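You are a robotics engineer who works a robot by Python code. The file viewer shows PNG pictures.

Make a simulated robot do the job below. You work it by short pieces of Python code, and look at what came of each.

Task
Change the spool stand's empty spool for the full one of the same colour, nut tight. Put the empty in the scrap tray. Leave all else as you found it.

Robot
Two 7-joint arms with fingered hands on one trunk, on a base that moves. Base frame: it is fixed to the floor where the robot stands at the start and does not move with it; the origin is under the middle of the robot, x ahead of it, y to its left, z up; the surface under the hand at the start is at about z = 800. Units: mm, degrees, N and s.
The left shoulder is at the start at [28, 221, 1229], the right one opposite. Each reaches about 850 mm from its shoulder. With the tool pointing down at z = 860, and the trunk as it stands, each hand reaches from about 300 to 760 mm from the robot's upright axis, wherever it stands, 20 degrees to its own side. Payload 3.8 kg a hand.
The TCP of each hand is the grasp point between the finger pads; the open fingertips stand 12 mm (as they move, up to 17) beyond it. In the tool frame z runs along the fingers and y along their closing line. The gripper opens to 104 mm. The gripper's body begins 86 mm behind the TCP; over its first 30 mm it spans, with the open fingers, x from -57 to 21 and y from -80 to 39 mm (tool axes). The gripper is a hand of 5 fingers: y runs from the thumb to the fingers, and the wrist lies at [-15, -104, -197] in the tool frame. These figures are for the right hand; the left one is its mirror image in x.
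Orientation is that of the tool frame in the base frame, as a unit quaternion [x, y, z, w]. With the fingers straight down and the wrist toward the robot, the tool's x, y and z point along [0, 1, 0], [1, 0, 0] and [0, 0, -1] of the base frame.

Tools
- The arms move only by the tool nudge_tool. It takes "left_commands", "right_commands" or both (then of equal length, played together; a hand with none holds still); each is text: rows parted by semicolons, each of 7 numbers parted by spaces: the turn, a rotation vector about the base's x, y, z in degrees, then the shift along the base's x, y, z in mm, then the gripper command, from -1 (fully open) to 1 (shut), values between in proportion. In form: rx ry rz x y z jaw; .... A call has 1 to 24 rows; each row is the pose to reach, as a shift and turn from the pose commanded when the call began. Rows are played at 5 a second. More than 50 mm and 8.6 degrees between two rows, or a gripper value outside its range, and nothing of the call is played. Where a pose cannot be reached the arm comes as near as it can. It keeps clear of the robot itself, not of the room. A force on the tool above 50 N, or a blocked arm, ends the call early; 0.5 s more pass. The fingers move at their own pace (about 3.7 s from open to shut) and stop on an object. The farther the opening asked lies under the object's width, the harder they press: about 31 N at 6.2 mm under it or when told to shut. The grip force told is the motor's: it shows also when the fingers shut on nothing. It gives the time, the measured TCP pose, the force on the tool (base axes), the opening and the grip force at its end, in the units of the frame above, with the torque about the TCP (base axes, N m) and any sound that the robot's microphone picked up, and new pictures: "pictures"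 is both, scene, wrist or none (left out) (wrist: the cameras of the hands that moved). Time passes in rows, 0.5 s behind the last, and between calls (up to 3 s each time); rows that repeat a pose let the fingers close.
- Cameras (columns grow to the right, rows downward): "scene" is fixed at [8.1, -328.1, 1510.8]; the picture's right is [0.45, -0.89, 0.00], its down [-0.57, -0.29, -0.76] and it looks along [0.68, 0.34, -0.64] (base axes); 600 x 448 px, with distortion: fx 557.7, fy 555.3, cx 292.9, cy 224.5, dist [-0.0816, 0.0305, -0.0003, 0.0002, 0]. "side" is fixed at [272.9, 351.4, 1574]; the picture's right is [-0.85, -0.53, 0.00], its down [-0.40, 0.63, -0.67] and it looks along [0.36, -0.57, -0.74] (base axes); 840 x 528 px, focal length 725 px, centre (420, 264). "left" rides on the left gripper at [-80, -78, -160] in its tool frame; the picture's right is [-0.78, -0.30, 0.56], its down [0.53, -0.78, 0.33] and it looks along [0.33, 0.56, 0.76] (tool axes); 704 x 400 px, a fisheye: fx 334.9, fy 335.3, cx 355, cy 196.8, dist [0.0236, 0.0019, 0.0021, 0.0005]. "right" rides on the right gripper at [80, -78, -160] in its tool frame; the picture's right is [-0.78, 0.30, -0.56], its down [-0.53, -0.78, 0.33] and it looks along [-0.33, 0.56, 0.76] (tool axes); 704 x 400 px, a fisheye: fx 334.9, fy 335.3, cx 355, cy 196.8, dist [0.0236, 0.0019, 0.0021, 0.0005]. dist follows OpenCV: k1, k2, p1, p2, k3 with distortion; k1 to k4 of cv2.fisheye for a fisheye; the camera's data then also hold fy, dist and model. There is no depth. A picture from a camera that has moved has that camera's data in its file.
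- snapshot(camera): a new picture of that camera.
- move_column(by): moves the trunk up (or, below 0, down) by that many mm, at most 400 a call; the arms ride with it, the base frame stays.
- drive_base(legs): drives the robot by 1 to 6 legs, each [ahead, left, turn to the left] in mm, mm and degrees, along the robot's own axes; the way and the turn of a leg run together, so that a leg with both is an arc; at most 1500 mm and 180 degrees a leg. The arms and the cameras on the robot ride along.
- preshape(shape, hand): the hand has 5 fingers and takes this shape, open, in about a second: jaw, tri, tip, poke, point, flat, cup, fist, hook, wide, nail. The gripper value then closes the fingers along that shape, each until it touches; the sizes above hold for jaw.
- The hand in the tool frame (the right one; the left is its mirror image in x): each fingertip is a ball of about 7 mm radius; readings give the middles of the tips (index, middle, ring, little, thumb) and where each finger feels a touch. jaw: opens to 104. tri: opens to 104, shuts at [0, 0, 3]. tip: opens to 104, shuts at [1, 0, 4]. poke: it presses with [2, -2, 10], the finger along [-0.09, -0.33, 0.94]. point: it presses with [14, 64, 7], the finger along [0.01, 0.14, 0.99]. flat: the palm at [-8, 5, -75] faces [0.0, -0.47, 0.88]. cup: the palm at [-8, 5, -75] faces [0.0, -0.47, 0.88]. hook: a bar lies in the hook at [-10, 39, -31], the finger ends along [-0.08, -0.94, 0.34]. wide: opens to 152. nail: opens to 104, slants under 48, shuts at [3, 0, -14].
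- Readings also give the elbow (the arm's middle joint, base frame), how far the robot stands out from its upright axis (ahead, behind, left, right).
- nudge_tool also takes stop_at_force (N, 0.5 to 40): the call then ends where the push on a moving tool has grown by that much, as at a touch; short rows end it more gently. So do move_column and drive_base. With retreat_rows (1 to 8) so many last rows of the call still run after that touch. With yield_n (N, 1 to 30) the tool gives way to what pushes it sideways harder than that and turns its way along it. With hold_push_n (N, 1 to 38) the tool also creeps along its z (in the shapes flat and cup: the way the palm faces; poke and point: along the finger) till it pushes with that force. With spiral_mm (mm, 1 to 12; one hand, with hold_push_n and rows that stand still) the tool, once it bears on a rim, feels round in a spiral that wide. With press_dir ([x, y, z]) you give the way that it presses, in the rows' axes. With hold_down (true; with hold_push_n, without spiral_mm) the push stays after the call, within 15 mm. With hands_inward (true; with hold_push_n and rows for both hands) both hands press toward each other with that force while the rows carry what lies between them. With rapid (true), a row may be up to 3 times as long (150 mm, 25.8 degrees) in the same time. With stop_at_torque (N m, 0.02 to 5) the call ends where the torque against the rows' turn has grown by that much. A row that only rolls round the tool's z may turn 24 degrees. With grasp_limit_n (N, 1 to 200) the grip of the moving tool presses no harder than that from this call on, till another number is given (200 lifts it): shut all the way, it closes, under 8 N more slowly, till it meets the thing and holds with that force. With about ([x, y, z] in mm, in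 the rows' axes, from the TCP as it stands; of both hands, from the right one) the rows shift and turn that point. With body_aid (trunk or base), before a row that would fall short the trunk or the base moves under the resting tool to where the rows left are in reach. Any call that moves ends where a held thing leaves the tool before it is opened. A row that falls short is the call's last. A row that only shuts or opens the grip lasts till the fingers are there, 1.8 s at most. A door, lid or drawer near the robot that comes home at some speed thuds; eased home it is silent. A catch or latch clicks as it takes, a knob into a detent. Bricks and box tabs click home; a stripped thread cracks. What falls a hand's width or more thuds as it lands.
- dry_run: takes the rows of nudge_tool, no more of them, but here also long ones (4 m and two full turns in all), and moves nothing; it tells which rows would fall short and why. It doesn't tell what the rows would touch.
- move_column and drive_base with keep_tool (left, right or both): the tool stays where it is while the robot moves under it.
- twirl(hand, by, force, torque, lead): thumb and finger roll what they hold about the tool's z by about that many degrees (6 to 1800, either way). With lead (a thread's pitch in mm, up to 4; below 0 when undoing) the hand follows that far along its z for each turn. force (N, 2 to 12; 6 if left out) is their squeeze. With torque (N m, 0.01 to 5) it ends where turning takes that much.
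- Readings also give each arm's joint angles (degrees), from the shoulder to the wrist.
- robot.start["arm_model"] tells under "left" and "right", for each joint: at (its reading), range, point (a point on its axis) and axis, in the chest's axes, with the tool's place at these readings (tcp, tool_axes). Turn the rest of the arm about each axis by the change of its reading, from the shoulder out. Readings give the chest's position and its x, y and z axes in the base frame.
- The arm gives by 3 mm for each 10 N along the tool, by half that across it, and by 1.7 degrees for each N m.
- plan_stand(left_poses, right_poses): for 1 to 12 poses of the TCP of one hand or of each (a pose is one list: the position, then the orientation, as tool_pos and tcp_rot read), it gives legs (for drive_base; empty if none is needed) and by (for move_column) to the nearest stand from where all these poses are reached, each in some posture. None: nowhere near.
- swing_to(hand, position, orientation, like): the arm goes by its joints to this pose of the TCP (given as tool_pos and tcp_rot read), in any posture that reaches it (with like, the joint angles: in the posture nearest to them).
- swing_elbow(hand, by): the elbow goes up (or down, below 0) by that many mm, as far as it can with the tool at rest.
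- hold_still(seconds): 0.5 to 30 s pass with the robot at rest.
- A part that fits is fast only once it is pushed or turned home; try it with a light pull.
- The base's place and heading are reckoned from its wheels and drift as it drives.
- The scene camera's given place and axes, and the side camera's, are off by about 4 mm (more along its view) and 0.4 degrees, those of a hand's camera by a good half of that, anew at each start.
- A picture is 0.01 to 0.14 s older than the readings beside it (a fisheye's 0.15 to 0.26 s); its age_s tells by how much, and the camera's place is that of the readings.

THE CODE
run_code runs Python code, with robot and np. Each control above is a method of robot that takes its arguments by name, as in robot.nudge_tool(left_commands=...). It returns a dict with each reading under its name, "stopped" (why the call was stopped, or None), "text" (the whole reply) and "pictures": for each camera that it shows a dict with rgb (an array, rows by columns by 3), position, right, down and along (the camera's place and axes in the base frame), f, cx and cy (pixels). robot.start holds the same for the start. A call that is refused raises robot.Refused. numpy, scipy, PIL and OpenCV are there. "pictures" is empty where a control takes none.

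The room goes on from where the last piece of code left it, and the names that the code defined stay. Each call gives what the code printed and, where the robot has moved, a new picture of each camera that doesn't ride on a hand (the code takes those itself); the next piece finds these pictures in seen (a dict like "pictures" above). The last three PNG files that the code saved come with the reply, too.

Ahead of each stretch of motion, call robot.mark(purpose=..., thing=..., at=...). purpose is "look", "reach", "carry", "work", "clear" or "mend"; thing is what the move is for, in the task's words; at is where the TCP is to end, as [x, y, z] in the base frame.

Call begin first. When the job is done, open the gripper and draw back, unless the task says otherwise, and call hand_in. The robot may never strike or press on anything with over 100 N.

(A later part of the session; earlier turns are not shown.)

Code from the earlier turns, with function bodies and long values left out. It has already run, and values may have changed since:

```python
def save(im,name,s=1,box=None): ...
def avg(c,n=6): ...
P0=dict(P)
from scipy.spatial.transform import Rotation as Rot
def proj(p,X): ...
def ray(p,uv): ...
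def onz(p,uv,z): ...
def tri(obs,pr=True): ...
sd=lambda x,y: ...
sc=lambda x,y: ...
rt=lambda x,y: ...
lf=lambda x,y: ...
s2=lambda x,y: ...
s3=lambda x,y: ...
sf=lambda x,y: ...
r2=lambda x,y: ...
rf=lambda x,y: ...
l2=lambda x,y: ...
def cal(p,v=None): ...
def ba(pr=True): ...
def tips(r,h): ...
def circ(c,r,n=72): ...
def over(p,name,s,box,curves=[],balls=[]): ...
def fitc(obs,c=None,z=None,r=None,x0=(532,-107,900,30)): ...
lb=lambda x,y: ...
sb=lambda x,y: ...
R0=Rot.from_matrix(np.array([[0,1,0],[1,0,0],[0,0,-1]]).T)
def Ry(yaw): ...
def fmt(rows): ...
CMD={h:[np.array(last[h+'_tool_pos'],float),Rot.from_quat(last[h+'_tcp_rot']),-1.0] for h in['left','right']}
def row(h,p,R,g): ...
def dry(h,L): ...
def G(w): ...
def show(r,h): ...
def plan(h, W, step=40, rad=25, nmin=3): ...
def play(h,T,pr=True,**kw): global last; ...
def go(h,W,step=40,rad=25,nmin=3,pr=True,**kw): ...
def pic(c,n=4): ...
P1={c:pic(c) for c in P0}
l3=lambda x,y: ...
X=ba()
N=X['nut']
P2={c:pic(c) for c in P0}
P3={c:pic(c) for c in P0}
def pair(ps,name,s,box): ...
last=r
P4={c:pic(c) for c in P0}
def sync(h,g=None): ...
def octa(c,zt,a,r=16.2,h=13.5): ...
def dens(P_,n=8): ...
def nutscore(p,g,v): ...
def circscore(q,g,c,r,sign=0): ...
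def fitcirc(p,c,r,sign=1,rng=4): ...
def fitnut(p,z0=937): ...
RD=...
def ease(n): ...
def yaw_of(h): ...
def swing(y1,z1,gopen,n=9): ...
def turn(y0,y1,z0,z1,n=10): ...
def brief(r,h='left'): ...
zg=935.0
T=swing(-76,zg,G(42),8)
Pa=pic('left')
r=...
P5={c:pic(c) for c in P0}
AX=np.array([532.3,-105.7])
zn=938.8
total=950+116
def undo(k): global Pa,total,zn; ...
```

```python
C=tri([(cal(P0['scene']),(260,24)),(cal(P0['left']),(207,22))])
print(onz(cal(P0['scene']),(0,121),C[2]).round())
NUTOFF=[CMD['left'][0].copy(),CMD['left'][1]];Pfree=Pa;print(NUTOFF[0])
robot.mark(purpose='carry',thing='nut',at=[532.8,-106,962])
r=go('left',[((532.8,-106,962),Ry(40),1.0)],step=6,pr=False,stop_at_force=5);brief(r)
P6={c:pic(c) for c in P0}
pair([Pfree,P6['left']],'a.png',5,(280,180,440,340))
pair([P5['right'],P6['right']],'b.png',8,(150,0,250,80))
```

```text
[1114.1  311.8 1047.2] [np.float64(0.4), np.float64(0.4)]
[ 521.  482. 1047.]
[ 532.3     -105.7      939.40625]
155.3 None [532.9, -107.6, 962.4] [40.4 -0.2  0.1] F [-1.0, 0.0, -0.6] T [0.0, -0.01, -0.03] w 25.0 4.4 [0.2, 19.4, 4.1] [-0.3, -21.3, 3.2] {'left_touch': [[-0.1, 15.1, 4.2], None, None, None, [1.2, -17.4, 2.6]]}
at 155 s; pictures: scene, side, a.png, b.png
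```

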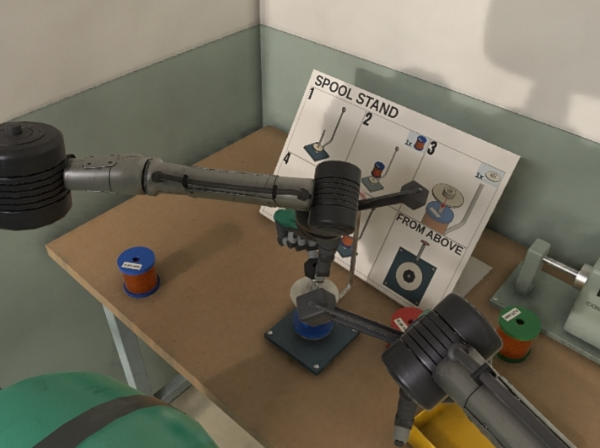

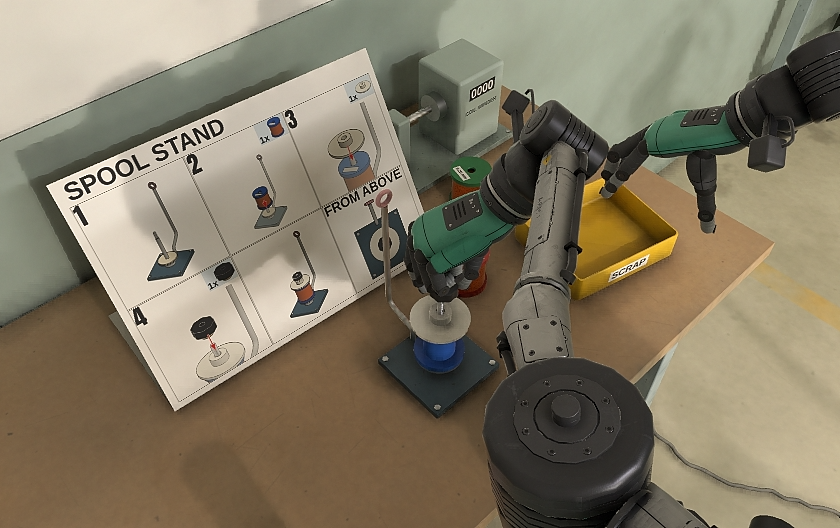

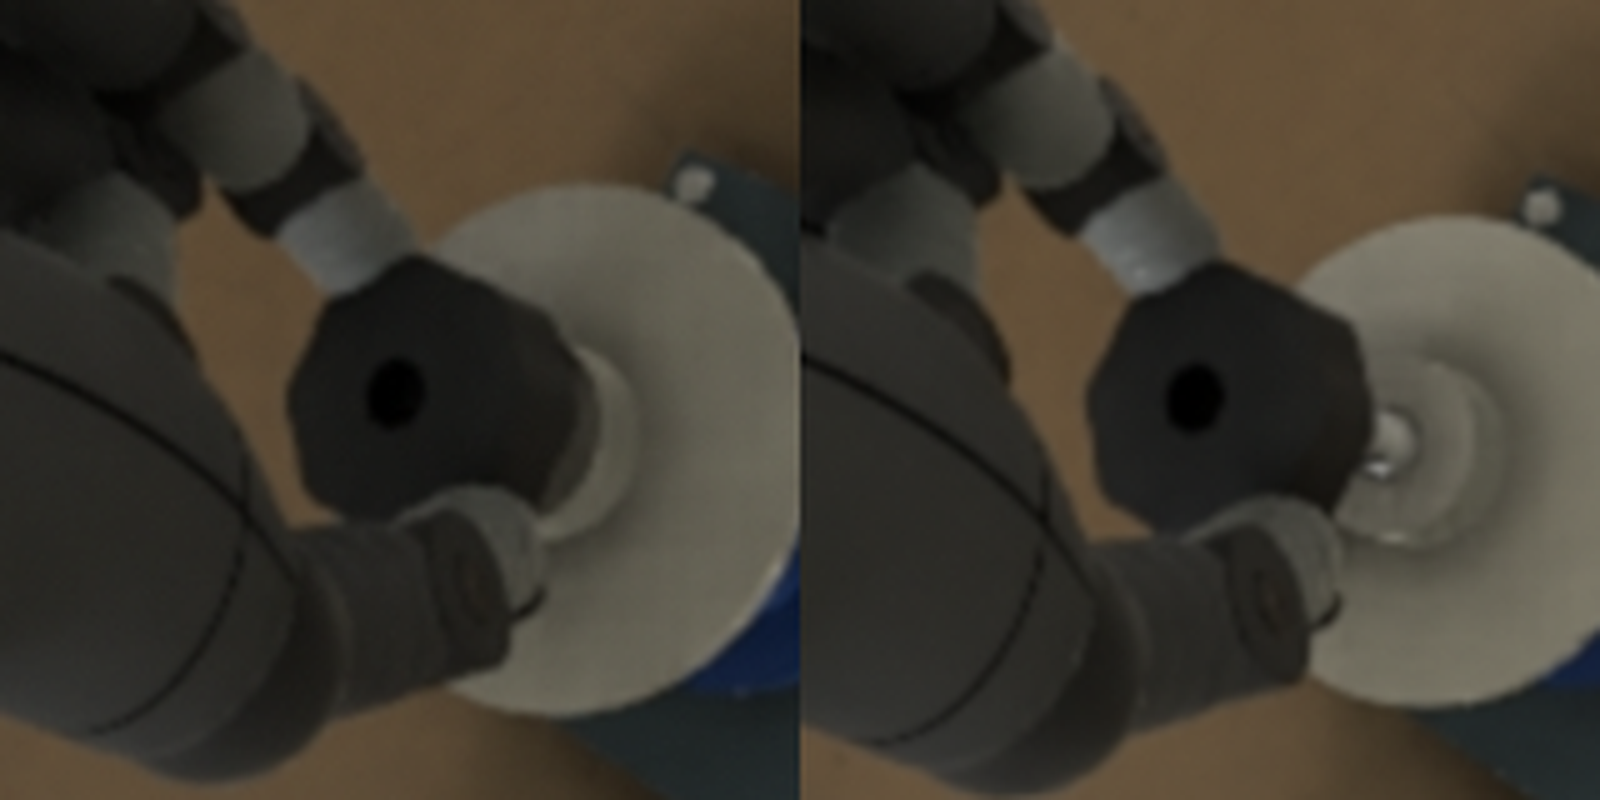

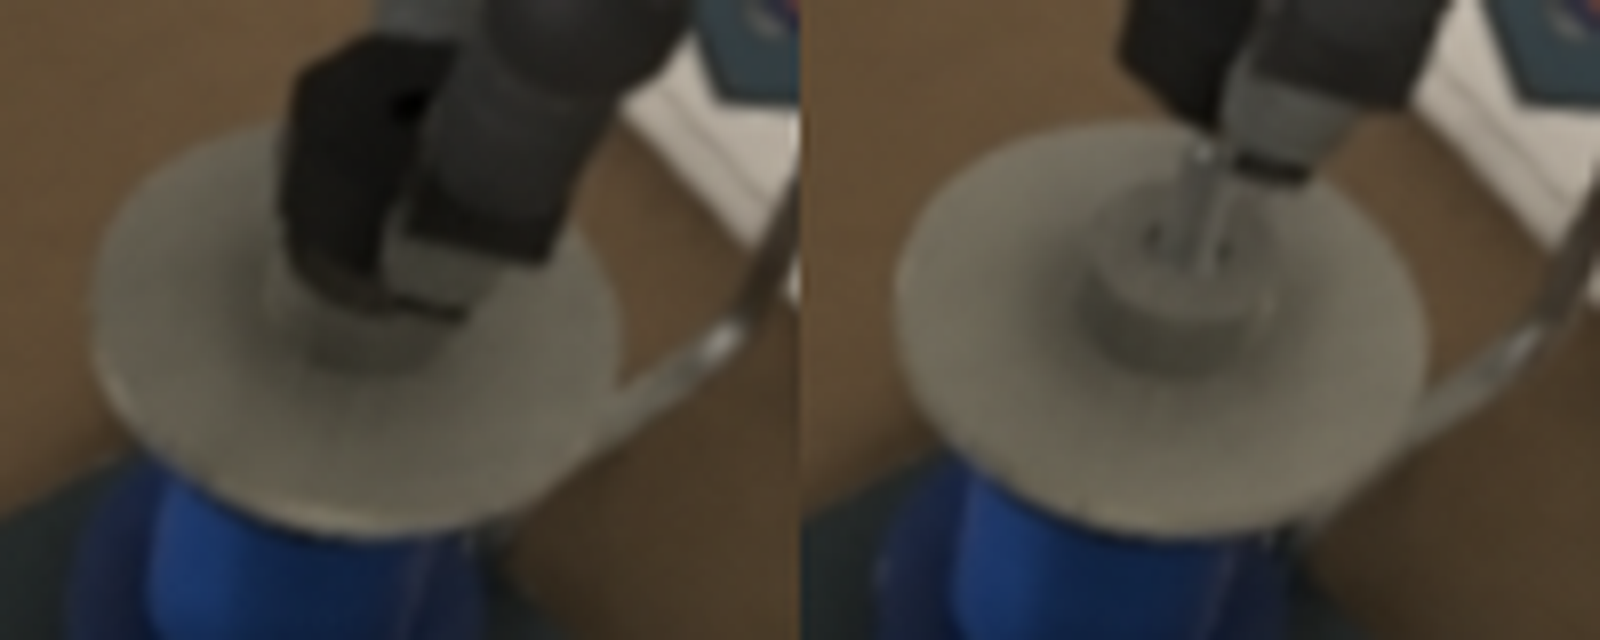

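```python
def play2(TL,TR,dl=0,dr=0,**kw):
    global last
    TL=[tuple(CMD['left'])]*dl+TL;TR=[tuple(CMD['right'])]*dr+TR
    n=max(len(TL),len(TR));TL+=[TL[-1]]*(n-len(TL));TR+=[TR[-1]]*(n-len(TR))
    r=robot.nudge_tool(left_commands=fmt([row('left',*t) for t in TL]),right_commands=fmt([row('right',*t) for t in TR]),**kw);last=r
    for h,T in(('left',TL),('right',TR)):
        CMD[h]=[np.array(r[h+'_tool_pos'] if r['stopped'] else T[-1][0],float),T[-1][1],T[-1][2]]
    return r
def brief(r,h='left'):
    e=(Rot.from_quat(r[h+'_tcp_rot'])*R0.inv()).as_euler('zyx',degrees=True);o='left' if h=='right' else 'right'
    ex={k:r[k] for k in r if k not in robot.start and 'allow' not in k and 'mean force' not in k and not k.startswith(o)}
    print(h,r['clock'],r['stopped'],r[h+'_tool_pos'],e.round(1),'F',r.get(h+'_mean force',r[h+'_contact_force']),'T',r[h+'_wrist_torque'],'w',r[h+'_gripper_width'],r[h+'_gripper_force'],r[h+'_fingertips'],ex)
robot.mark(purpose='reach',thing='disc under the nut',at=[532,-106,914])
r=robot.preshape(shape='tri',hand='right');brief(r,'right')
TL=plan('left',[((532.8,-106,1000),Ry(38),1.0),((560,335,1060),Ry(0),1.0)],step=42,rad=30)
TR=plan('right',[((531.5,-106,1005),Ry(10),G(52)),((531.5,-106,955),Ry(10),G(48))],step=40,rad=40)
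print(len(TL),len(TR))
r=play2(TL,TR,dr=7);brief(r,'left');brief(r,'right')
P7={c:pic(c) for c in P0};R7=r
pair([P6['left'],P7['left']],'a.png',5,(280,180,440,340))
save(P7['right']['rgb'],'b.png',4,(200,120,500,400))
save(P7['side']['rgb'],'c.png',7,(360,240,520,430))
```

```text
right 156.2 None [366.3, -301.7, 1008.7] [-0.1  0.  -0. ] F [0.4, 0.2, 0.1] T [-0.03, -0.01, 0.0] w 102.0 0.3 [[7.4, 58.1, 3.0], [-8.3, 58.8, 4.6], [-25.2, -7.6, -49.8], [-36.5, -9.0, -56.7], [0.7, -59.7, 2.1]] {}
15 11
left 160.5 None [558.9, 333.8, 1059.7] [-0.  -0.1 -0.2] F [-0.2, 0.2, -0.3] T [0.03, -0.01, 0.01] w 27.1 4.5 [[0.2, 19.4, 4.1], [9.2, -2.7, -57.0], [24.6, -5.3, -64.1], [37.3, -5.4, -68.6], [-1.1, -23.7, 3.1]] {'left_touch': [[-1.0, 15.4, 4.0], None, None, None, [1.2, -17.1, 3.1]]}
right 160.5 None [531.7, -105.8, 954.6] [10.1  0.   0.2] F [0.0, -0.2, 0.3] T [0.0, -0.01, -0.02] w 46.9 0.0 [[7.4, 31.1, 3.7], [-8.8, 30.5, 3.3], [-24.7, -6.3, -55.5], [-36.0, -7.8, -61.6], [0.0, -31.3, 3.3]] {}
at 161 s; pictures: scene, side, a.png, b.png, c.png
```

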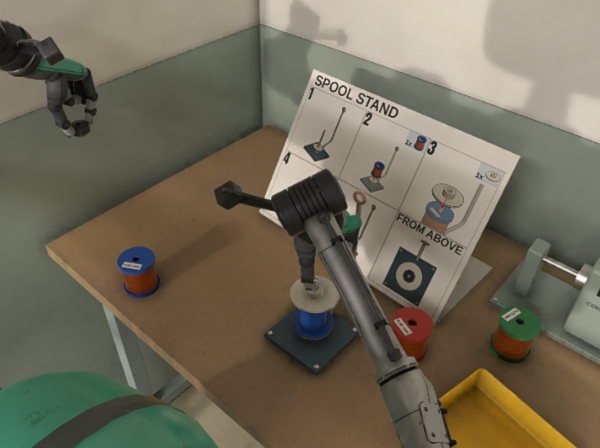

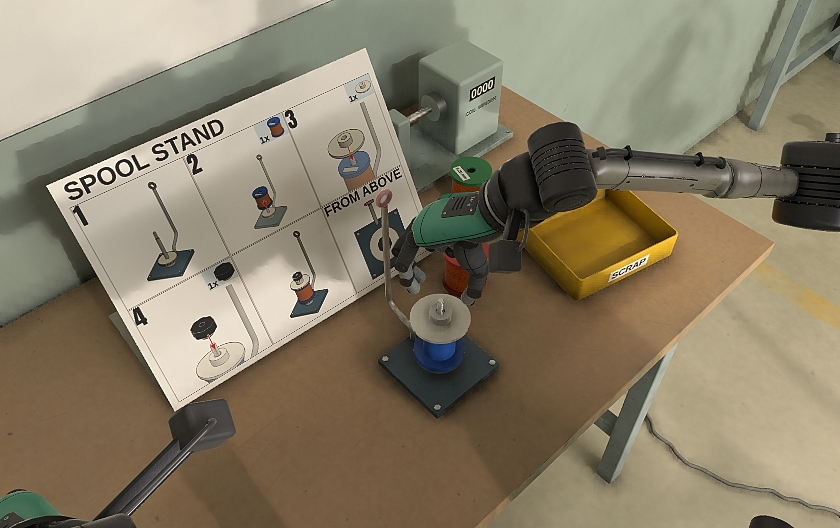

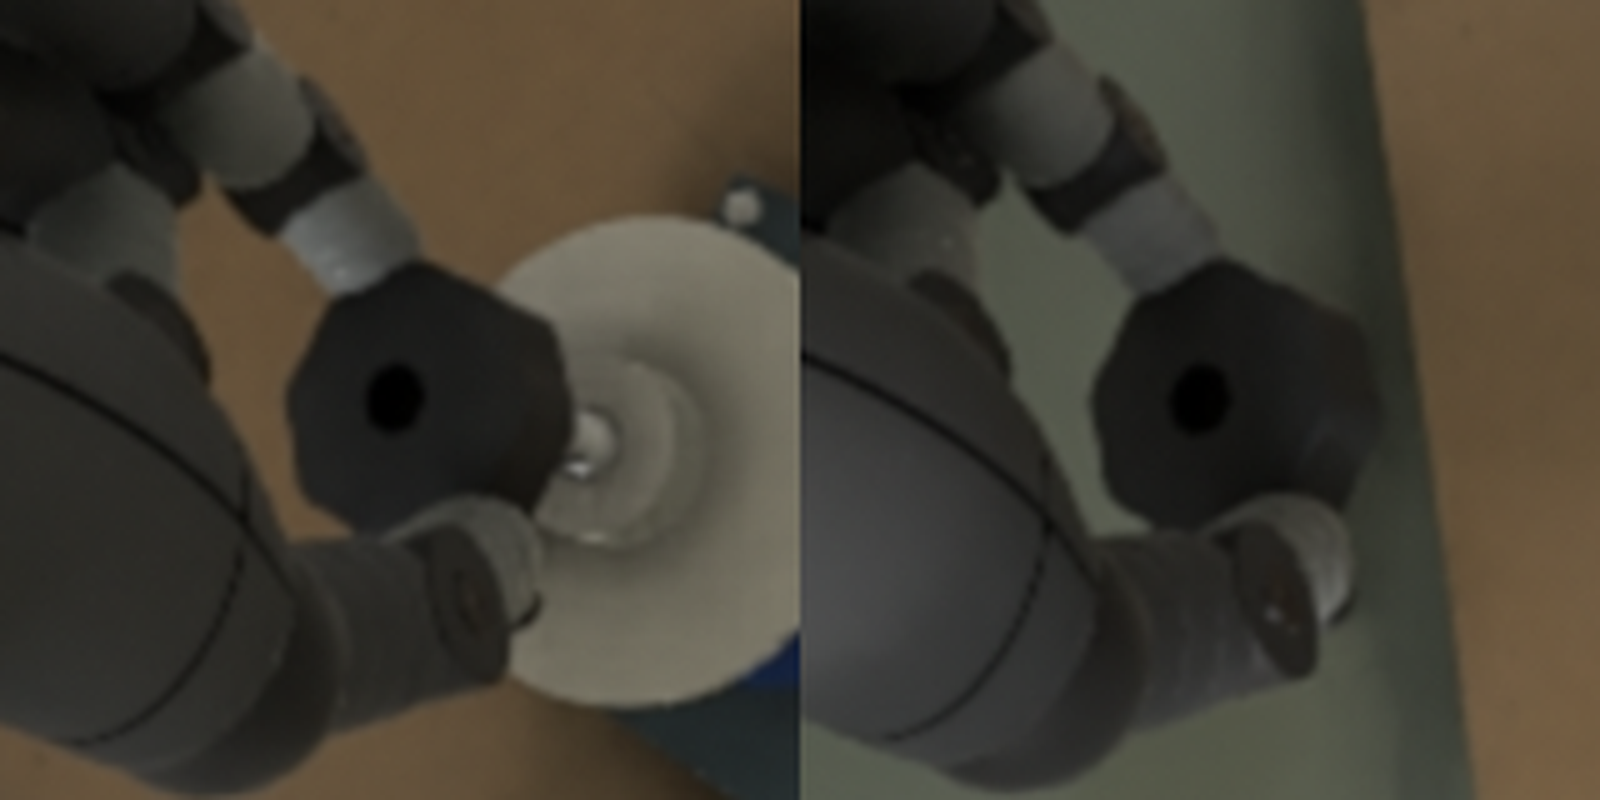

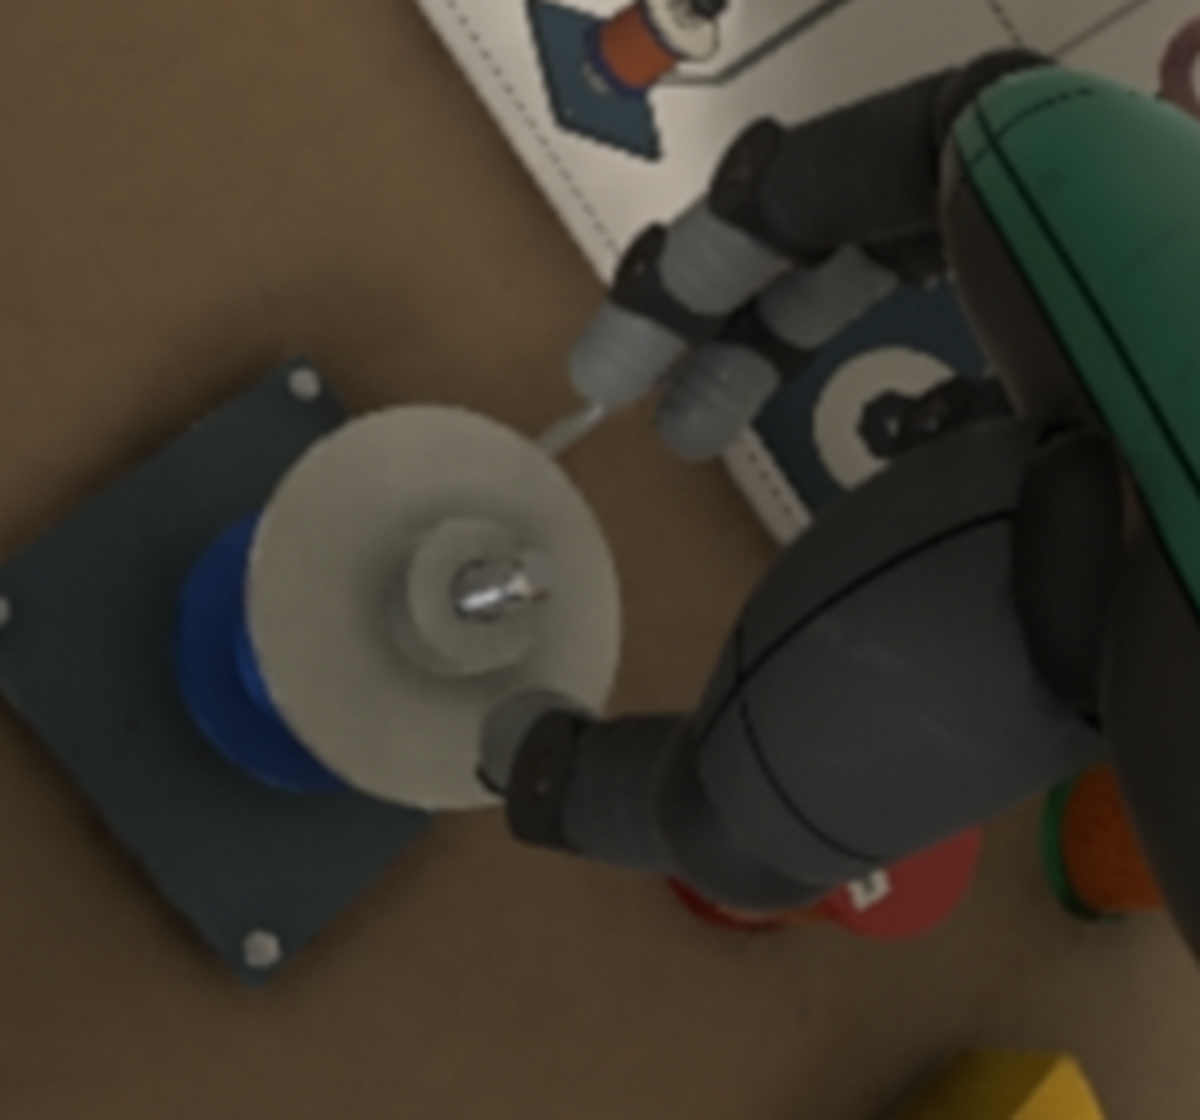

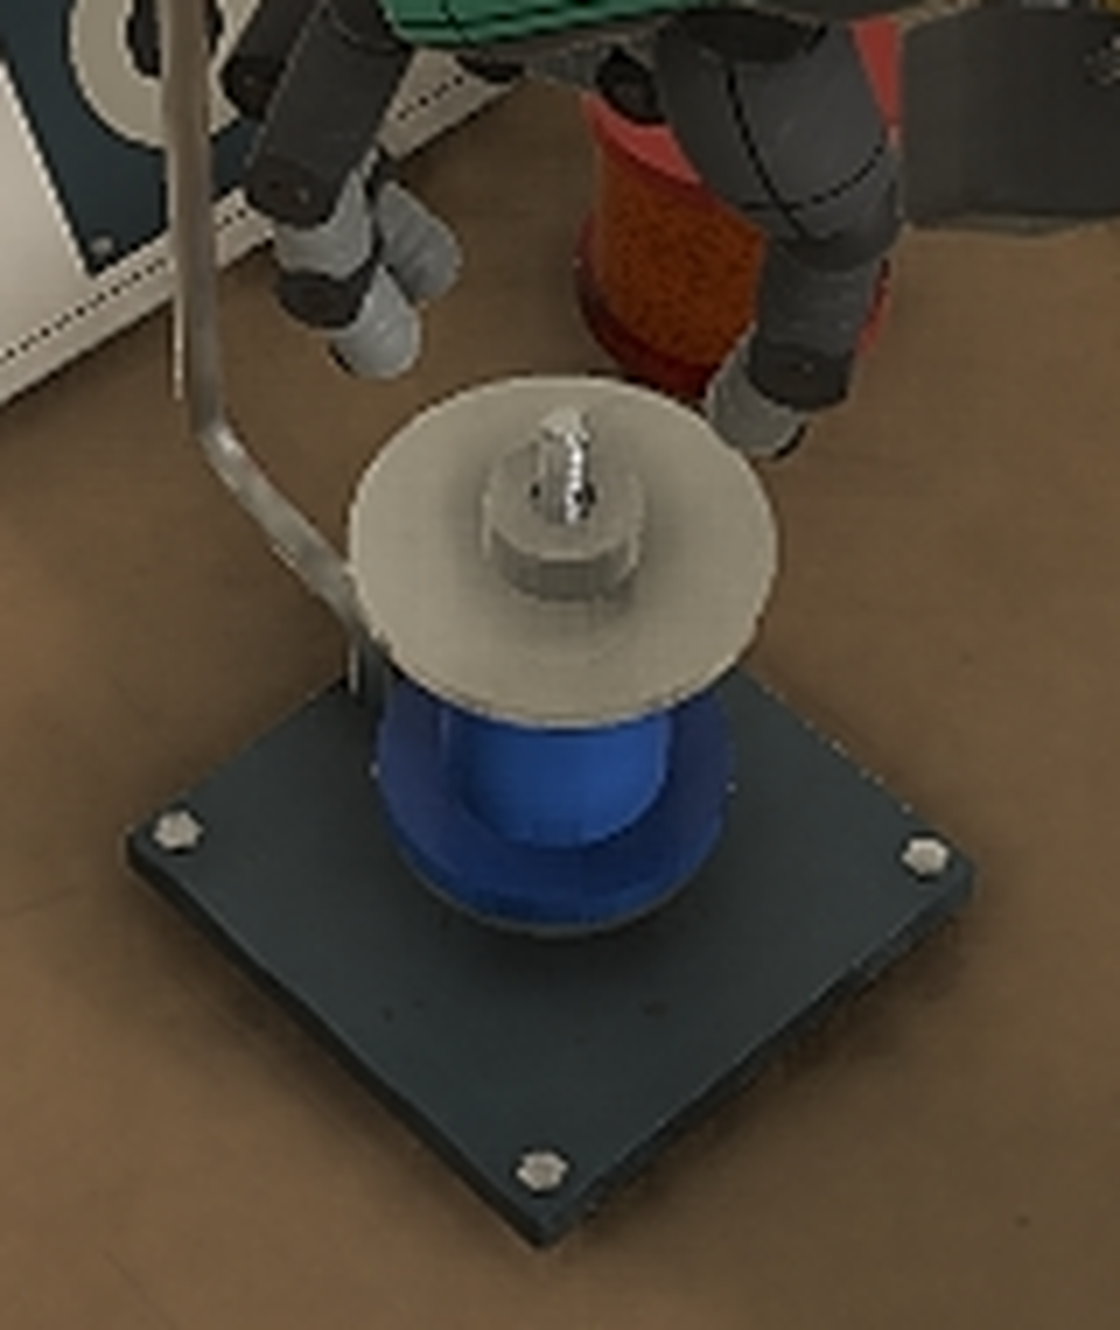

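```python
def mount(h):
    s=1 if h=='right' else -1
    al=np.array([-0.334*s,0.5555,0.7615]);al/=np.linalg.norm(al)
    ri=np.array([-0.776,0.2965*s,-0.5567*s]);ri-=al*(ri@al);ri/=np.linalg.norm(ri)
    return np.array([80.*s,-78,-160]),ri,np.cross(al,ri),al
def at_pose(p,t,R):
    o,ri,do,al=mount(p['cam']);q=dict(p)
    q['position']=np.array(t)+R.apply(o);q['right']=R.apply(ri);q['down']=R.apply(do);q['along']=R.apply(al);return q
def hpic(h,n=4): return at_pose(pic(h,n),*CMD[h][:2])
Q=at_pose(P7['right'],*CMD['right'][:2]);print(Q['position'],P7['right']['position'],Q['down'],P7['right']['down'])
print(fitcirc(Q,[N[0],N[1],903],36.2),fitcirc(P7['side'],[N[0],N[1],903],36.2))
Tt=CMD['right'][0]+CMD['right'][1].apply(R7['right_fingertips']);B=[(t,6.5) for t in Tt[[0,1,4]]]
cv=[circ([N[0],N[1],z],r) for z,r in[(935.5,3),(915,13),(915,5),(903,36.2),(903,13),(836,31.5)]]+[circ(X[k],4) for k in['b1','b2','b3']]
over(Q,'a.png',6,(190,170,410,380),cv,B)
over(P7['side'],'b.png',10,(385,255,495,350),cv,B)
over(P7['scene'],'c.png',10,(270,240,360,350),cv,B)
```

```text
[ 440.79314105  -40.75993762 1115.        ] [ 440.3  -40.2 1115. ] [-0.67214499 -0.66179674 -0.33203341] [-0.6738 -0.6607 -0.331 ]
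(array([ 532.8877701 , -104.87061872,  903.        ]), np.float64(36.59865489292428), np.float64(19.68852211455576)) (array([ 532.83652642, -106.84188307,  903.        ]), np.float64(35.78289996626427), np.float64(19.34155643257083))
at 161 s; pictures: a.png, b.png, c.png
```

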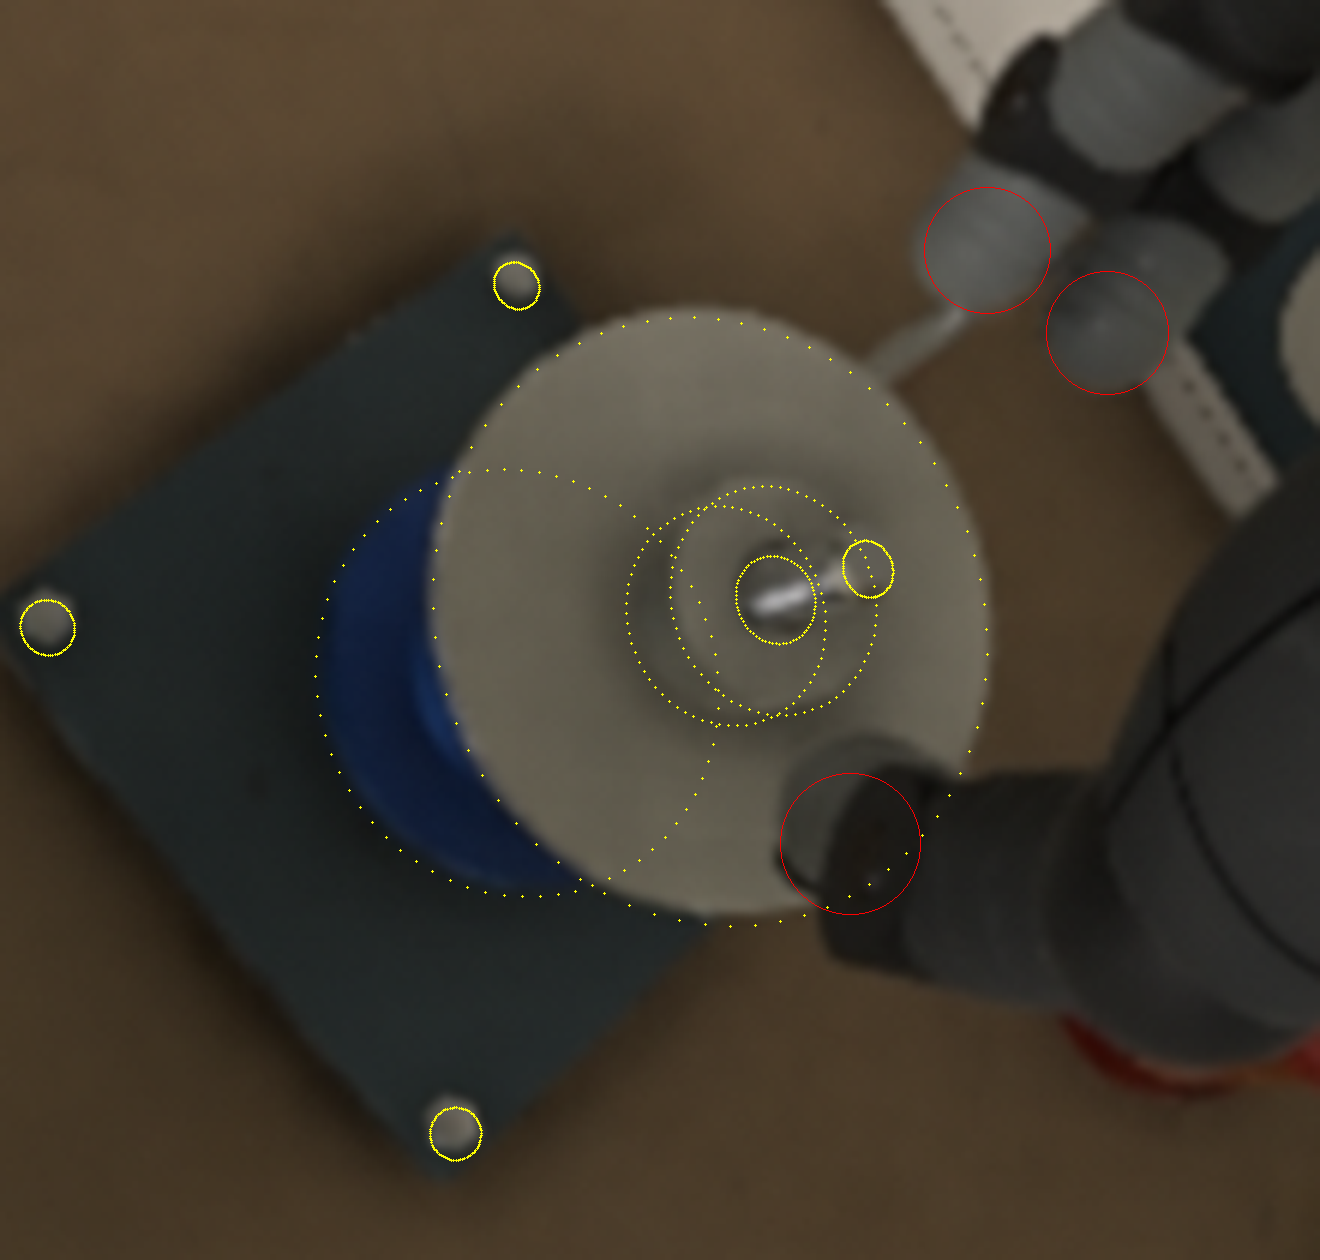

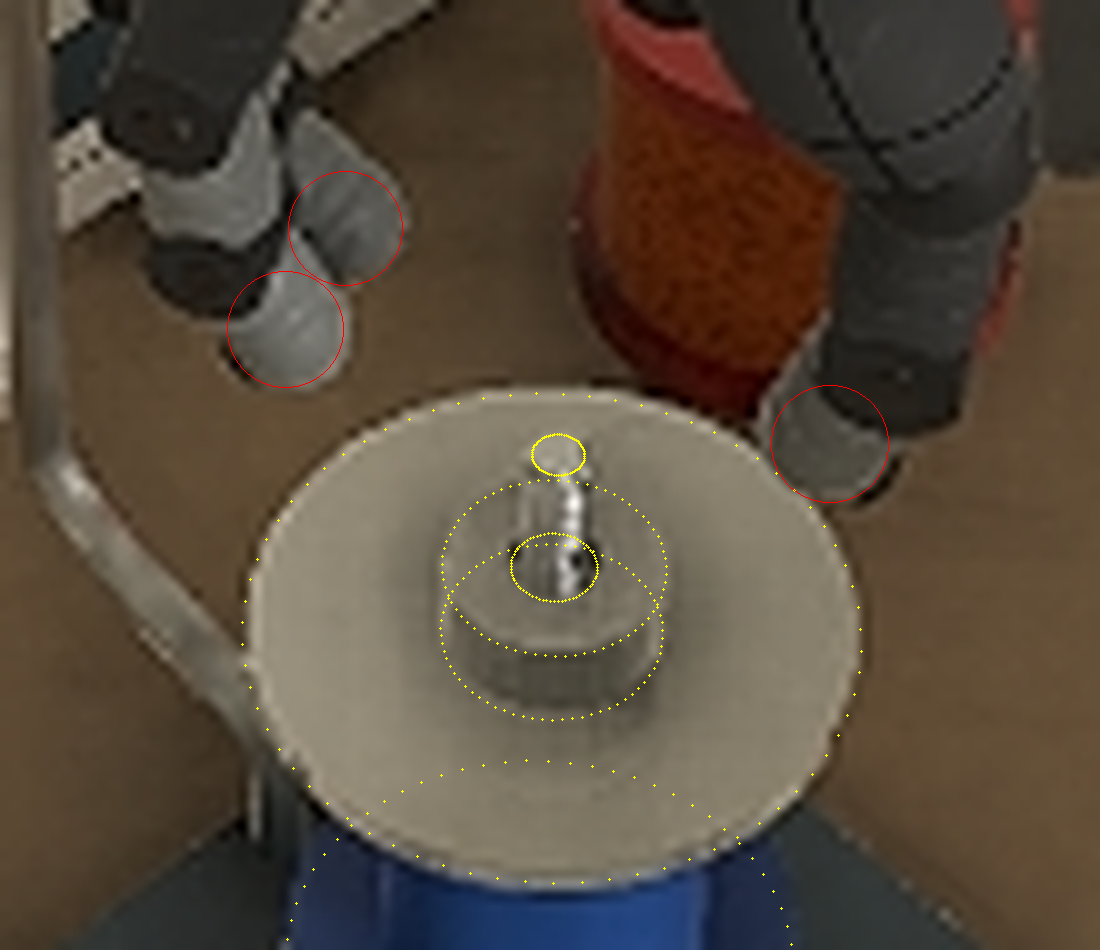

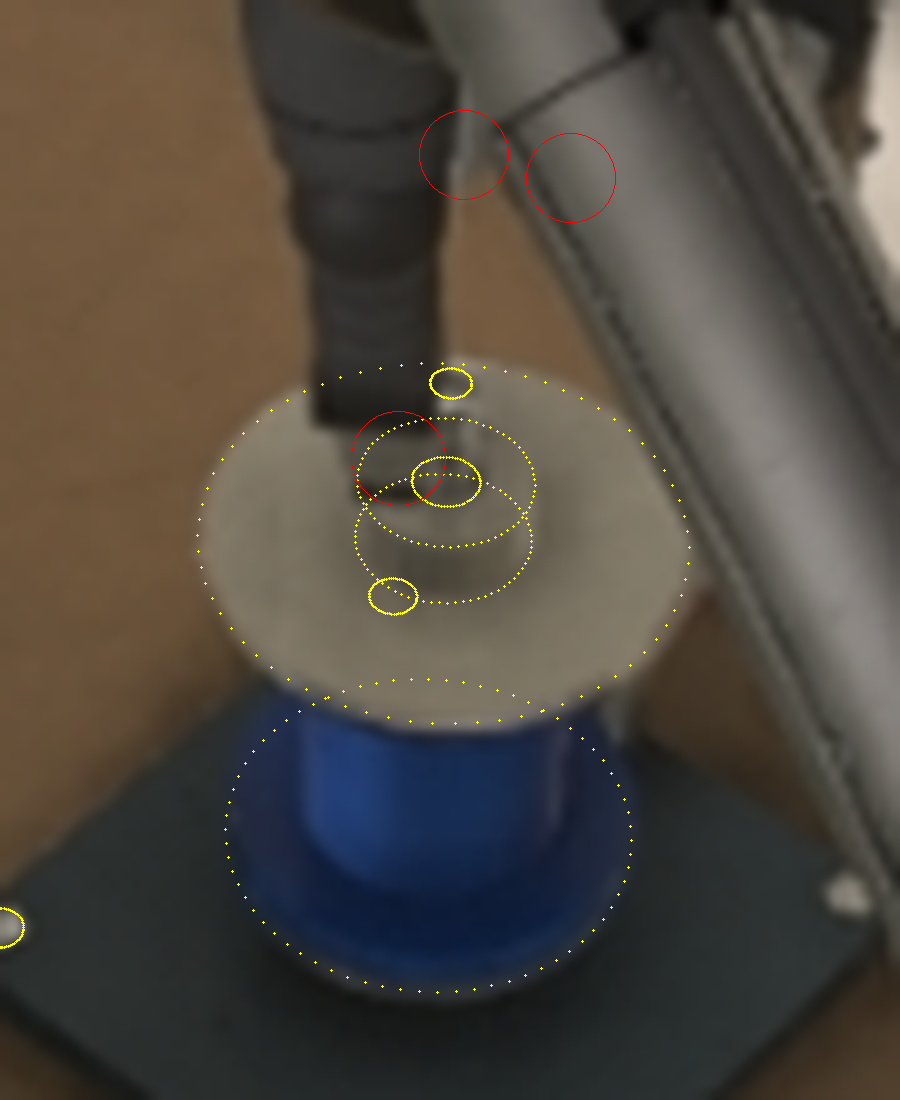

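```python
AR=np.array([532.2,-105.4])
robot.mark(purpose='reach',thing='disc under the nut',at=[*AR,915.5])
r=go('right',[((*AR,915.5),Ry(10),G(36))],step=12,pr=False,stop_at_force=4);brief(r,'right')
Qd0=hpic('right')
if not r['stopped']:
    r=play('right',[(CMD['right'][0],Ry(10),1.0)]*2,False,grasp_limit_n=14);brief(r,'right')
Qd1=hpic('right')
pair([Qd0,Qd1],'a.png',4,(240,170,440,360))
```

```text
right 162.8 None [533.1, -105.3, 915.3] [10.1  0.   0.2] F [0.2, -0.9, -0.2] T [0.0, -0.01, 0.03] w 35.1 0.0 [[7.5, 25.7, 5.0], [-9.3, 24.9, 4.1], [-24.9, -6.5, -54.1], [-36.7, -8.2, -61.9], [0.7, -25.6, 2.5]] {}
right 165.2 None [532.7, -105.6, 915.8] [10.1  0.   0.2] F [0.64, 0.29, 0.18] T [0.01, 0.03, -0.02] w 17.5 10.6 [[8.7, 15.2, 3.5], [-8.5, 16.4, 4.1], [-24.6, -5.5, -64.9], [-37.0, -5.2, -70.1], [0.1, -16.9, 2.9]] {'right_touch': [[8.4, 10.9, 4.1], [-6.2, 12.9, 4.0], None, None, [0.6, -11.6, 3.4]]}
at 165 s; pictures: scene, side, a.png
```

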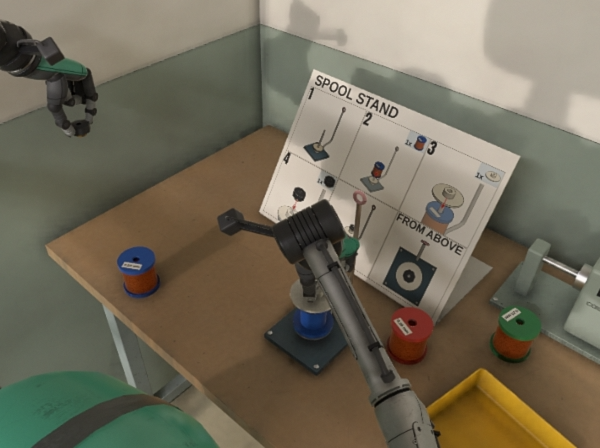

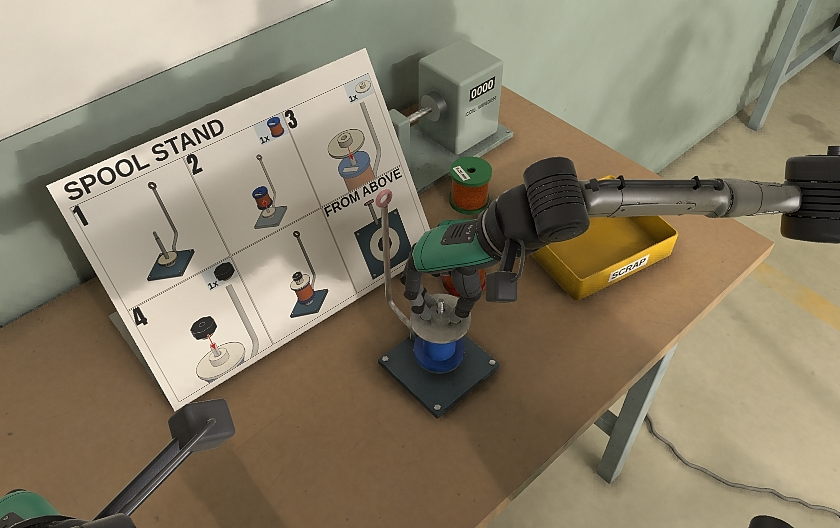

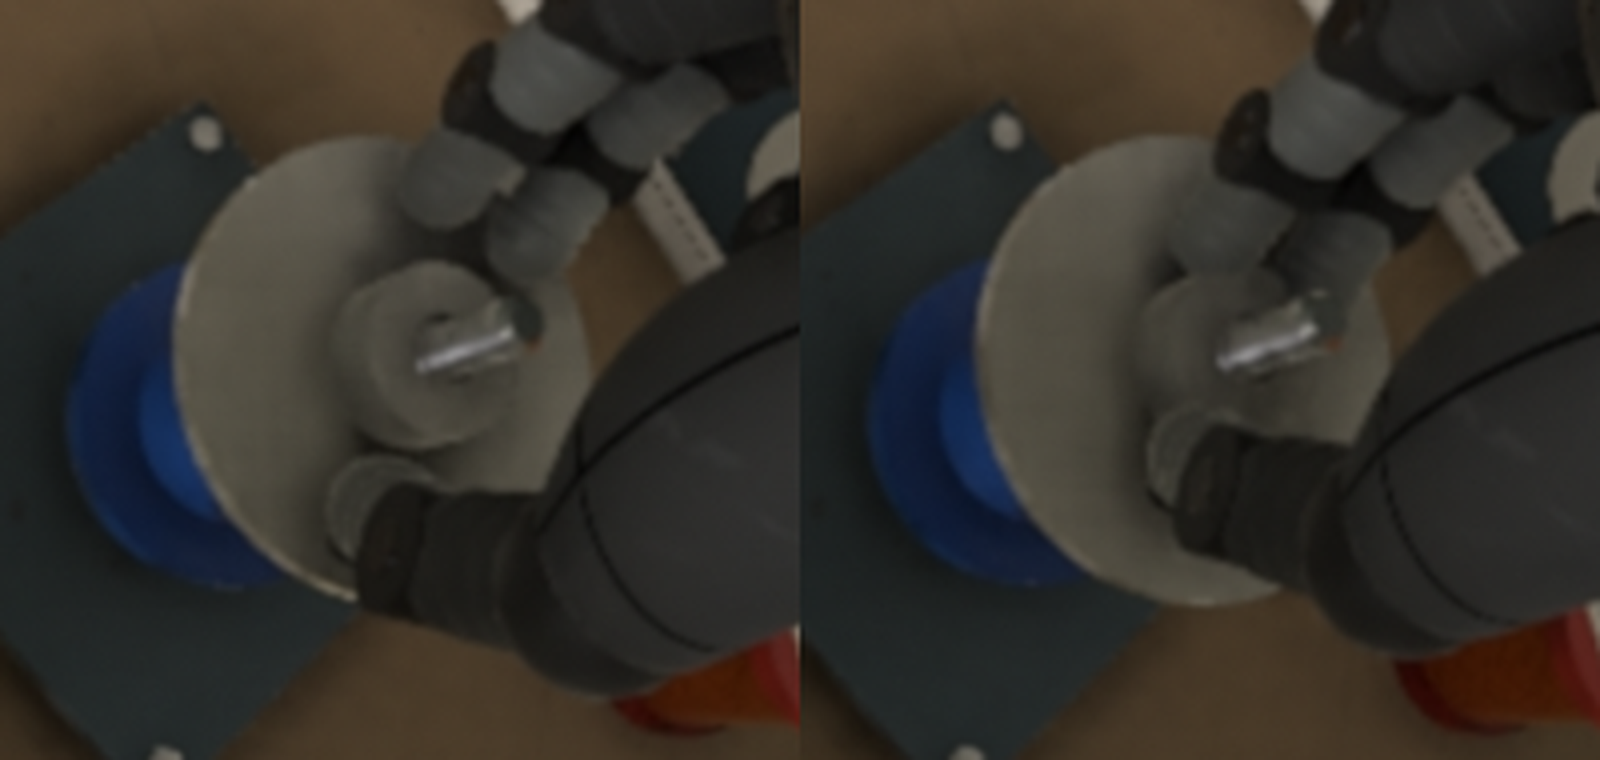

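```python
DP=np.array([510.,35.])
robot.mark(purpose='carry',thing='disc under the nut',at=[*DP,819])
r=go('right',[((*AR,962),Ry(10),1.0)],step=10,pr=False,stop_at_force=6);brief(r,'right')
Qd2=hpic('right');Sd2=pic('side')
if not r['stopped']:
    r=go('right',[((*AR,978),Ry(10),1.0),((*DP,965),Ry(10),1.0),((*DP,830),Ry(10),1.0)],step=38,rad=45,pr=False);brief(r,'right')
    Qd3=hpic('right')
    if not r['stopped']:
        r=go('right',[((*DP,814),Ry(10),1.0)],step=2.5,pr=False,stop_at_force=2.5);brief(r,'right')
Qd4=hpic('right')
pair([Qd2,Qd4],'a.png',4,(240,170,440,360))
save(Sd2['rgb'],'b.png',7,(360,240,520,430))
```

```text
right 167.8 None [531.3, -105.2, 961.3] [10.1  0.   0.2] F [-0.7, -0.6, -0.7] T [0.02, -0.01, -0.01] w 16.6 13.2 [[8.7, 15.2, 3.5], [-9.1, 16.4, 4.6], [-24.6, -5.5, -64.9], [-37.0, -5.2, -70.1], [0.8, -17.2, 2.8]] {'right_touch': [[6.9, 11.2, 4.4], [-6.0, 10.9, 4.0], None, None, [0.0, -12.0, 2.4]]}
right 170.5 None [508.7, 36.2, 830.2] [10.1  0.2 -0. ] F [0.9, -0.2, 0.1] T [-0.02, 0.01, 0.02] w 17.1 14.3 [[8.3, 15.4, 4.1], [-9.1, 16.4, 4.6], [-24.6, -5.5, -64.9], [-37.0, -5.2, -70.1], [-0.5, -16.4, 3.9]] {'right_touch': [[6.3, 10.3, 4.5], [-5.7, 12.6, 3.8], None, None, [-1.0, -11.9, 3.5]]}
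right 172.8 stopped in row 9 (right hand): the force on the tool changed by as much as was asked; the commanded pose now lies on the row's line, as far along as the tool got [510.4, 34.4, 818.0] [10.1  0.   0.2] F [0.4, -0.3, 1.6] T [-0.02, 0.03, 0.0] w 17.9 14.2 [[8.3, 15.4, 4.1], [-9.1, 16.4, 4.6], [-24.6, -5.5, -64.9], [-37.0, -5.2, -70.1], [-0.5, -16.4, 3.9]] {'right_touch': [[6.6, 11.4, 3.8], [-5.8, 11.5, 4.2], None, None, [-1.0, -11.3, 3.1]], 'stopped in row 9 (right hand)': "the force on the tool changed by as much as was asked; the commanded pose now lies on the row's line, as far along as the tool got"}
at 173 s; pictures: scene, side, a.png, b.png
```

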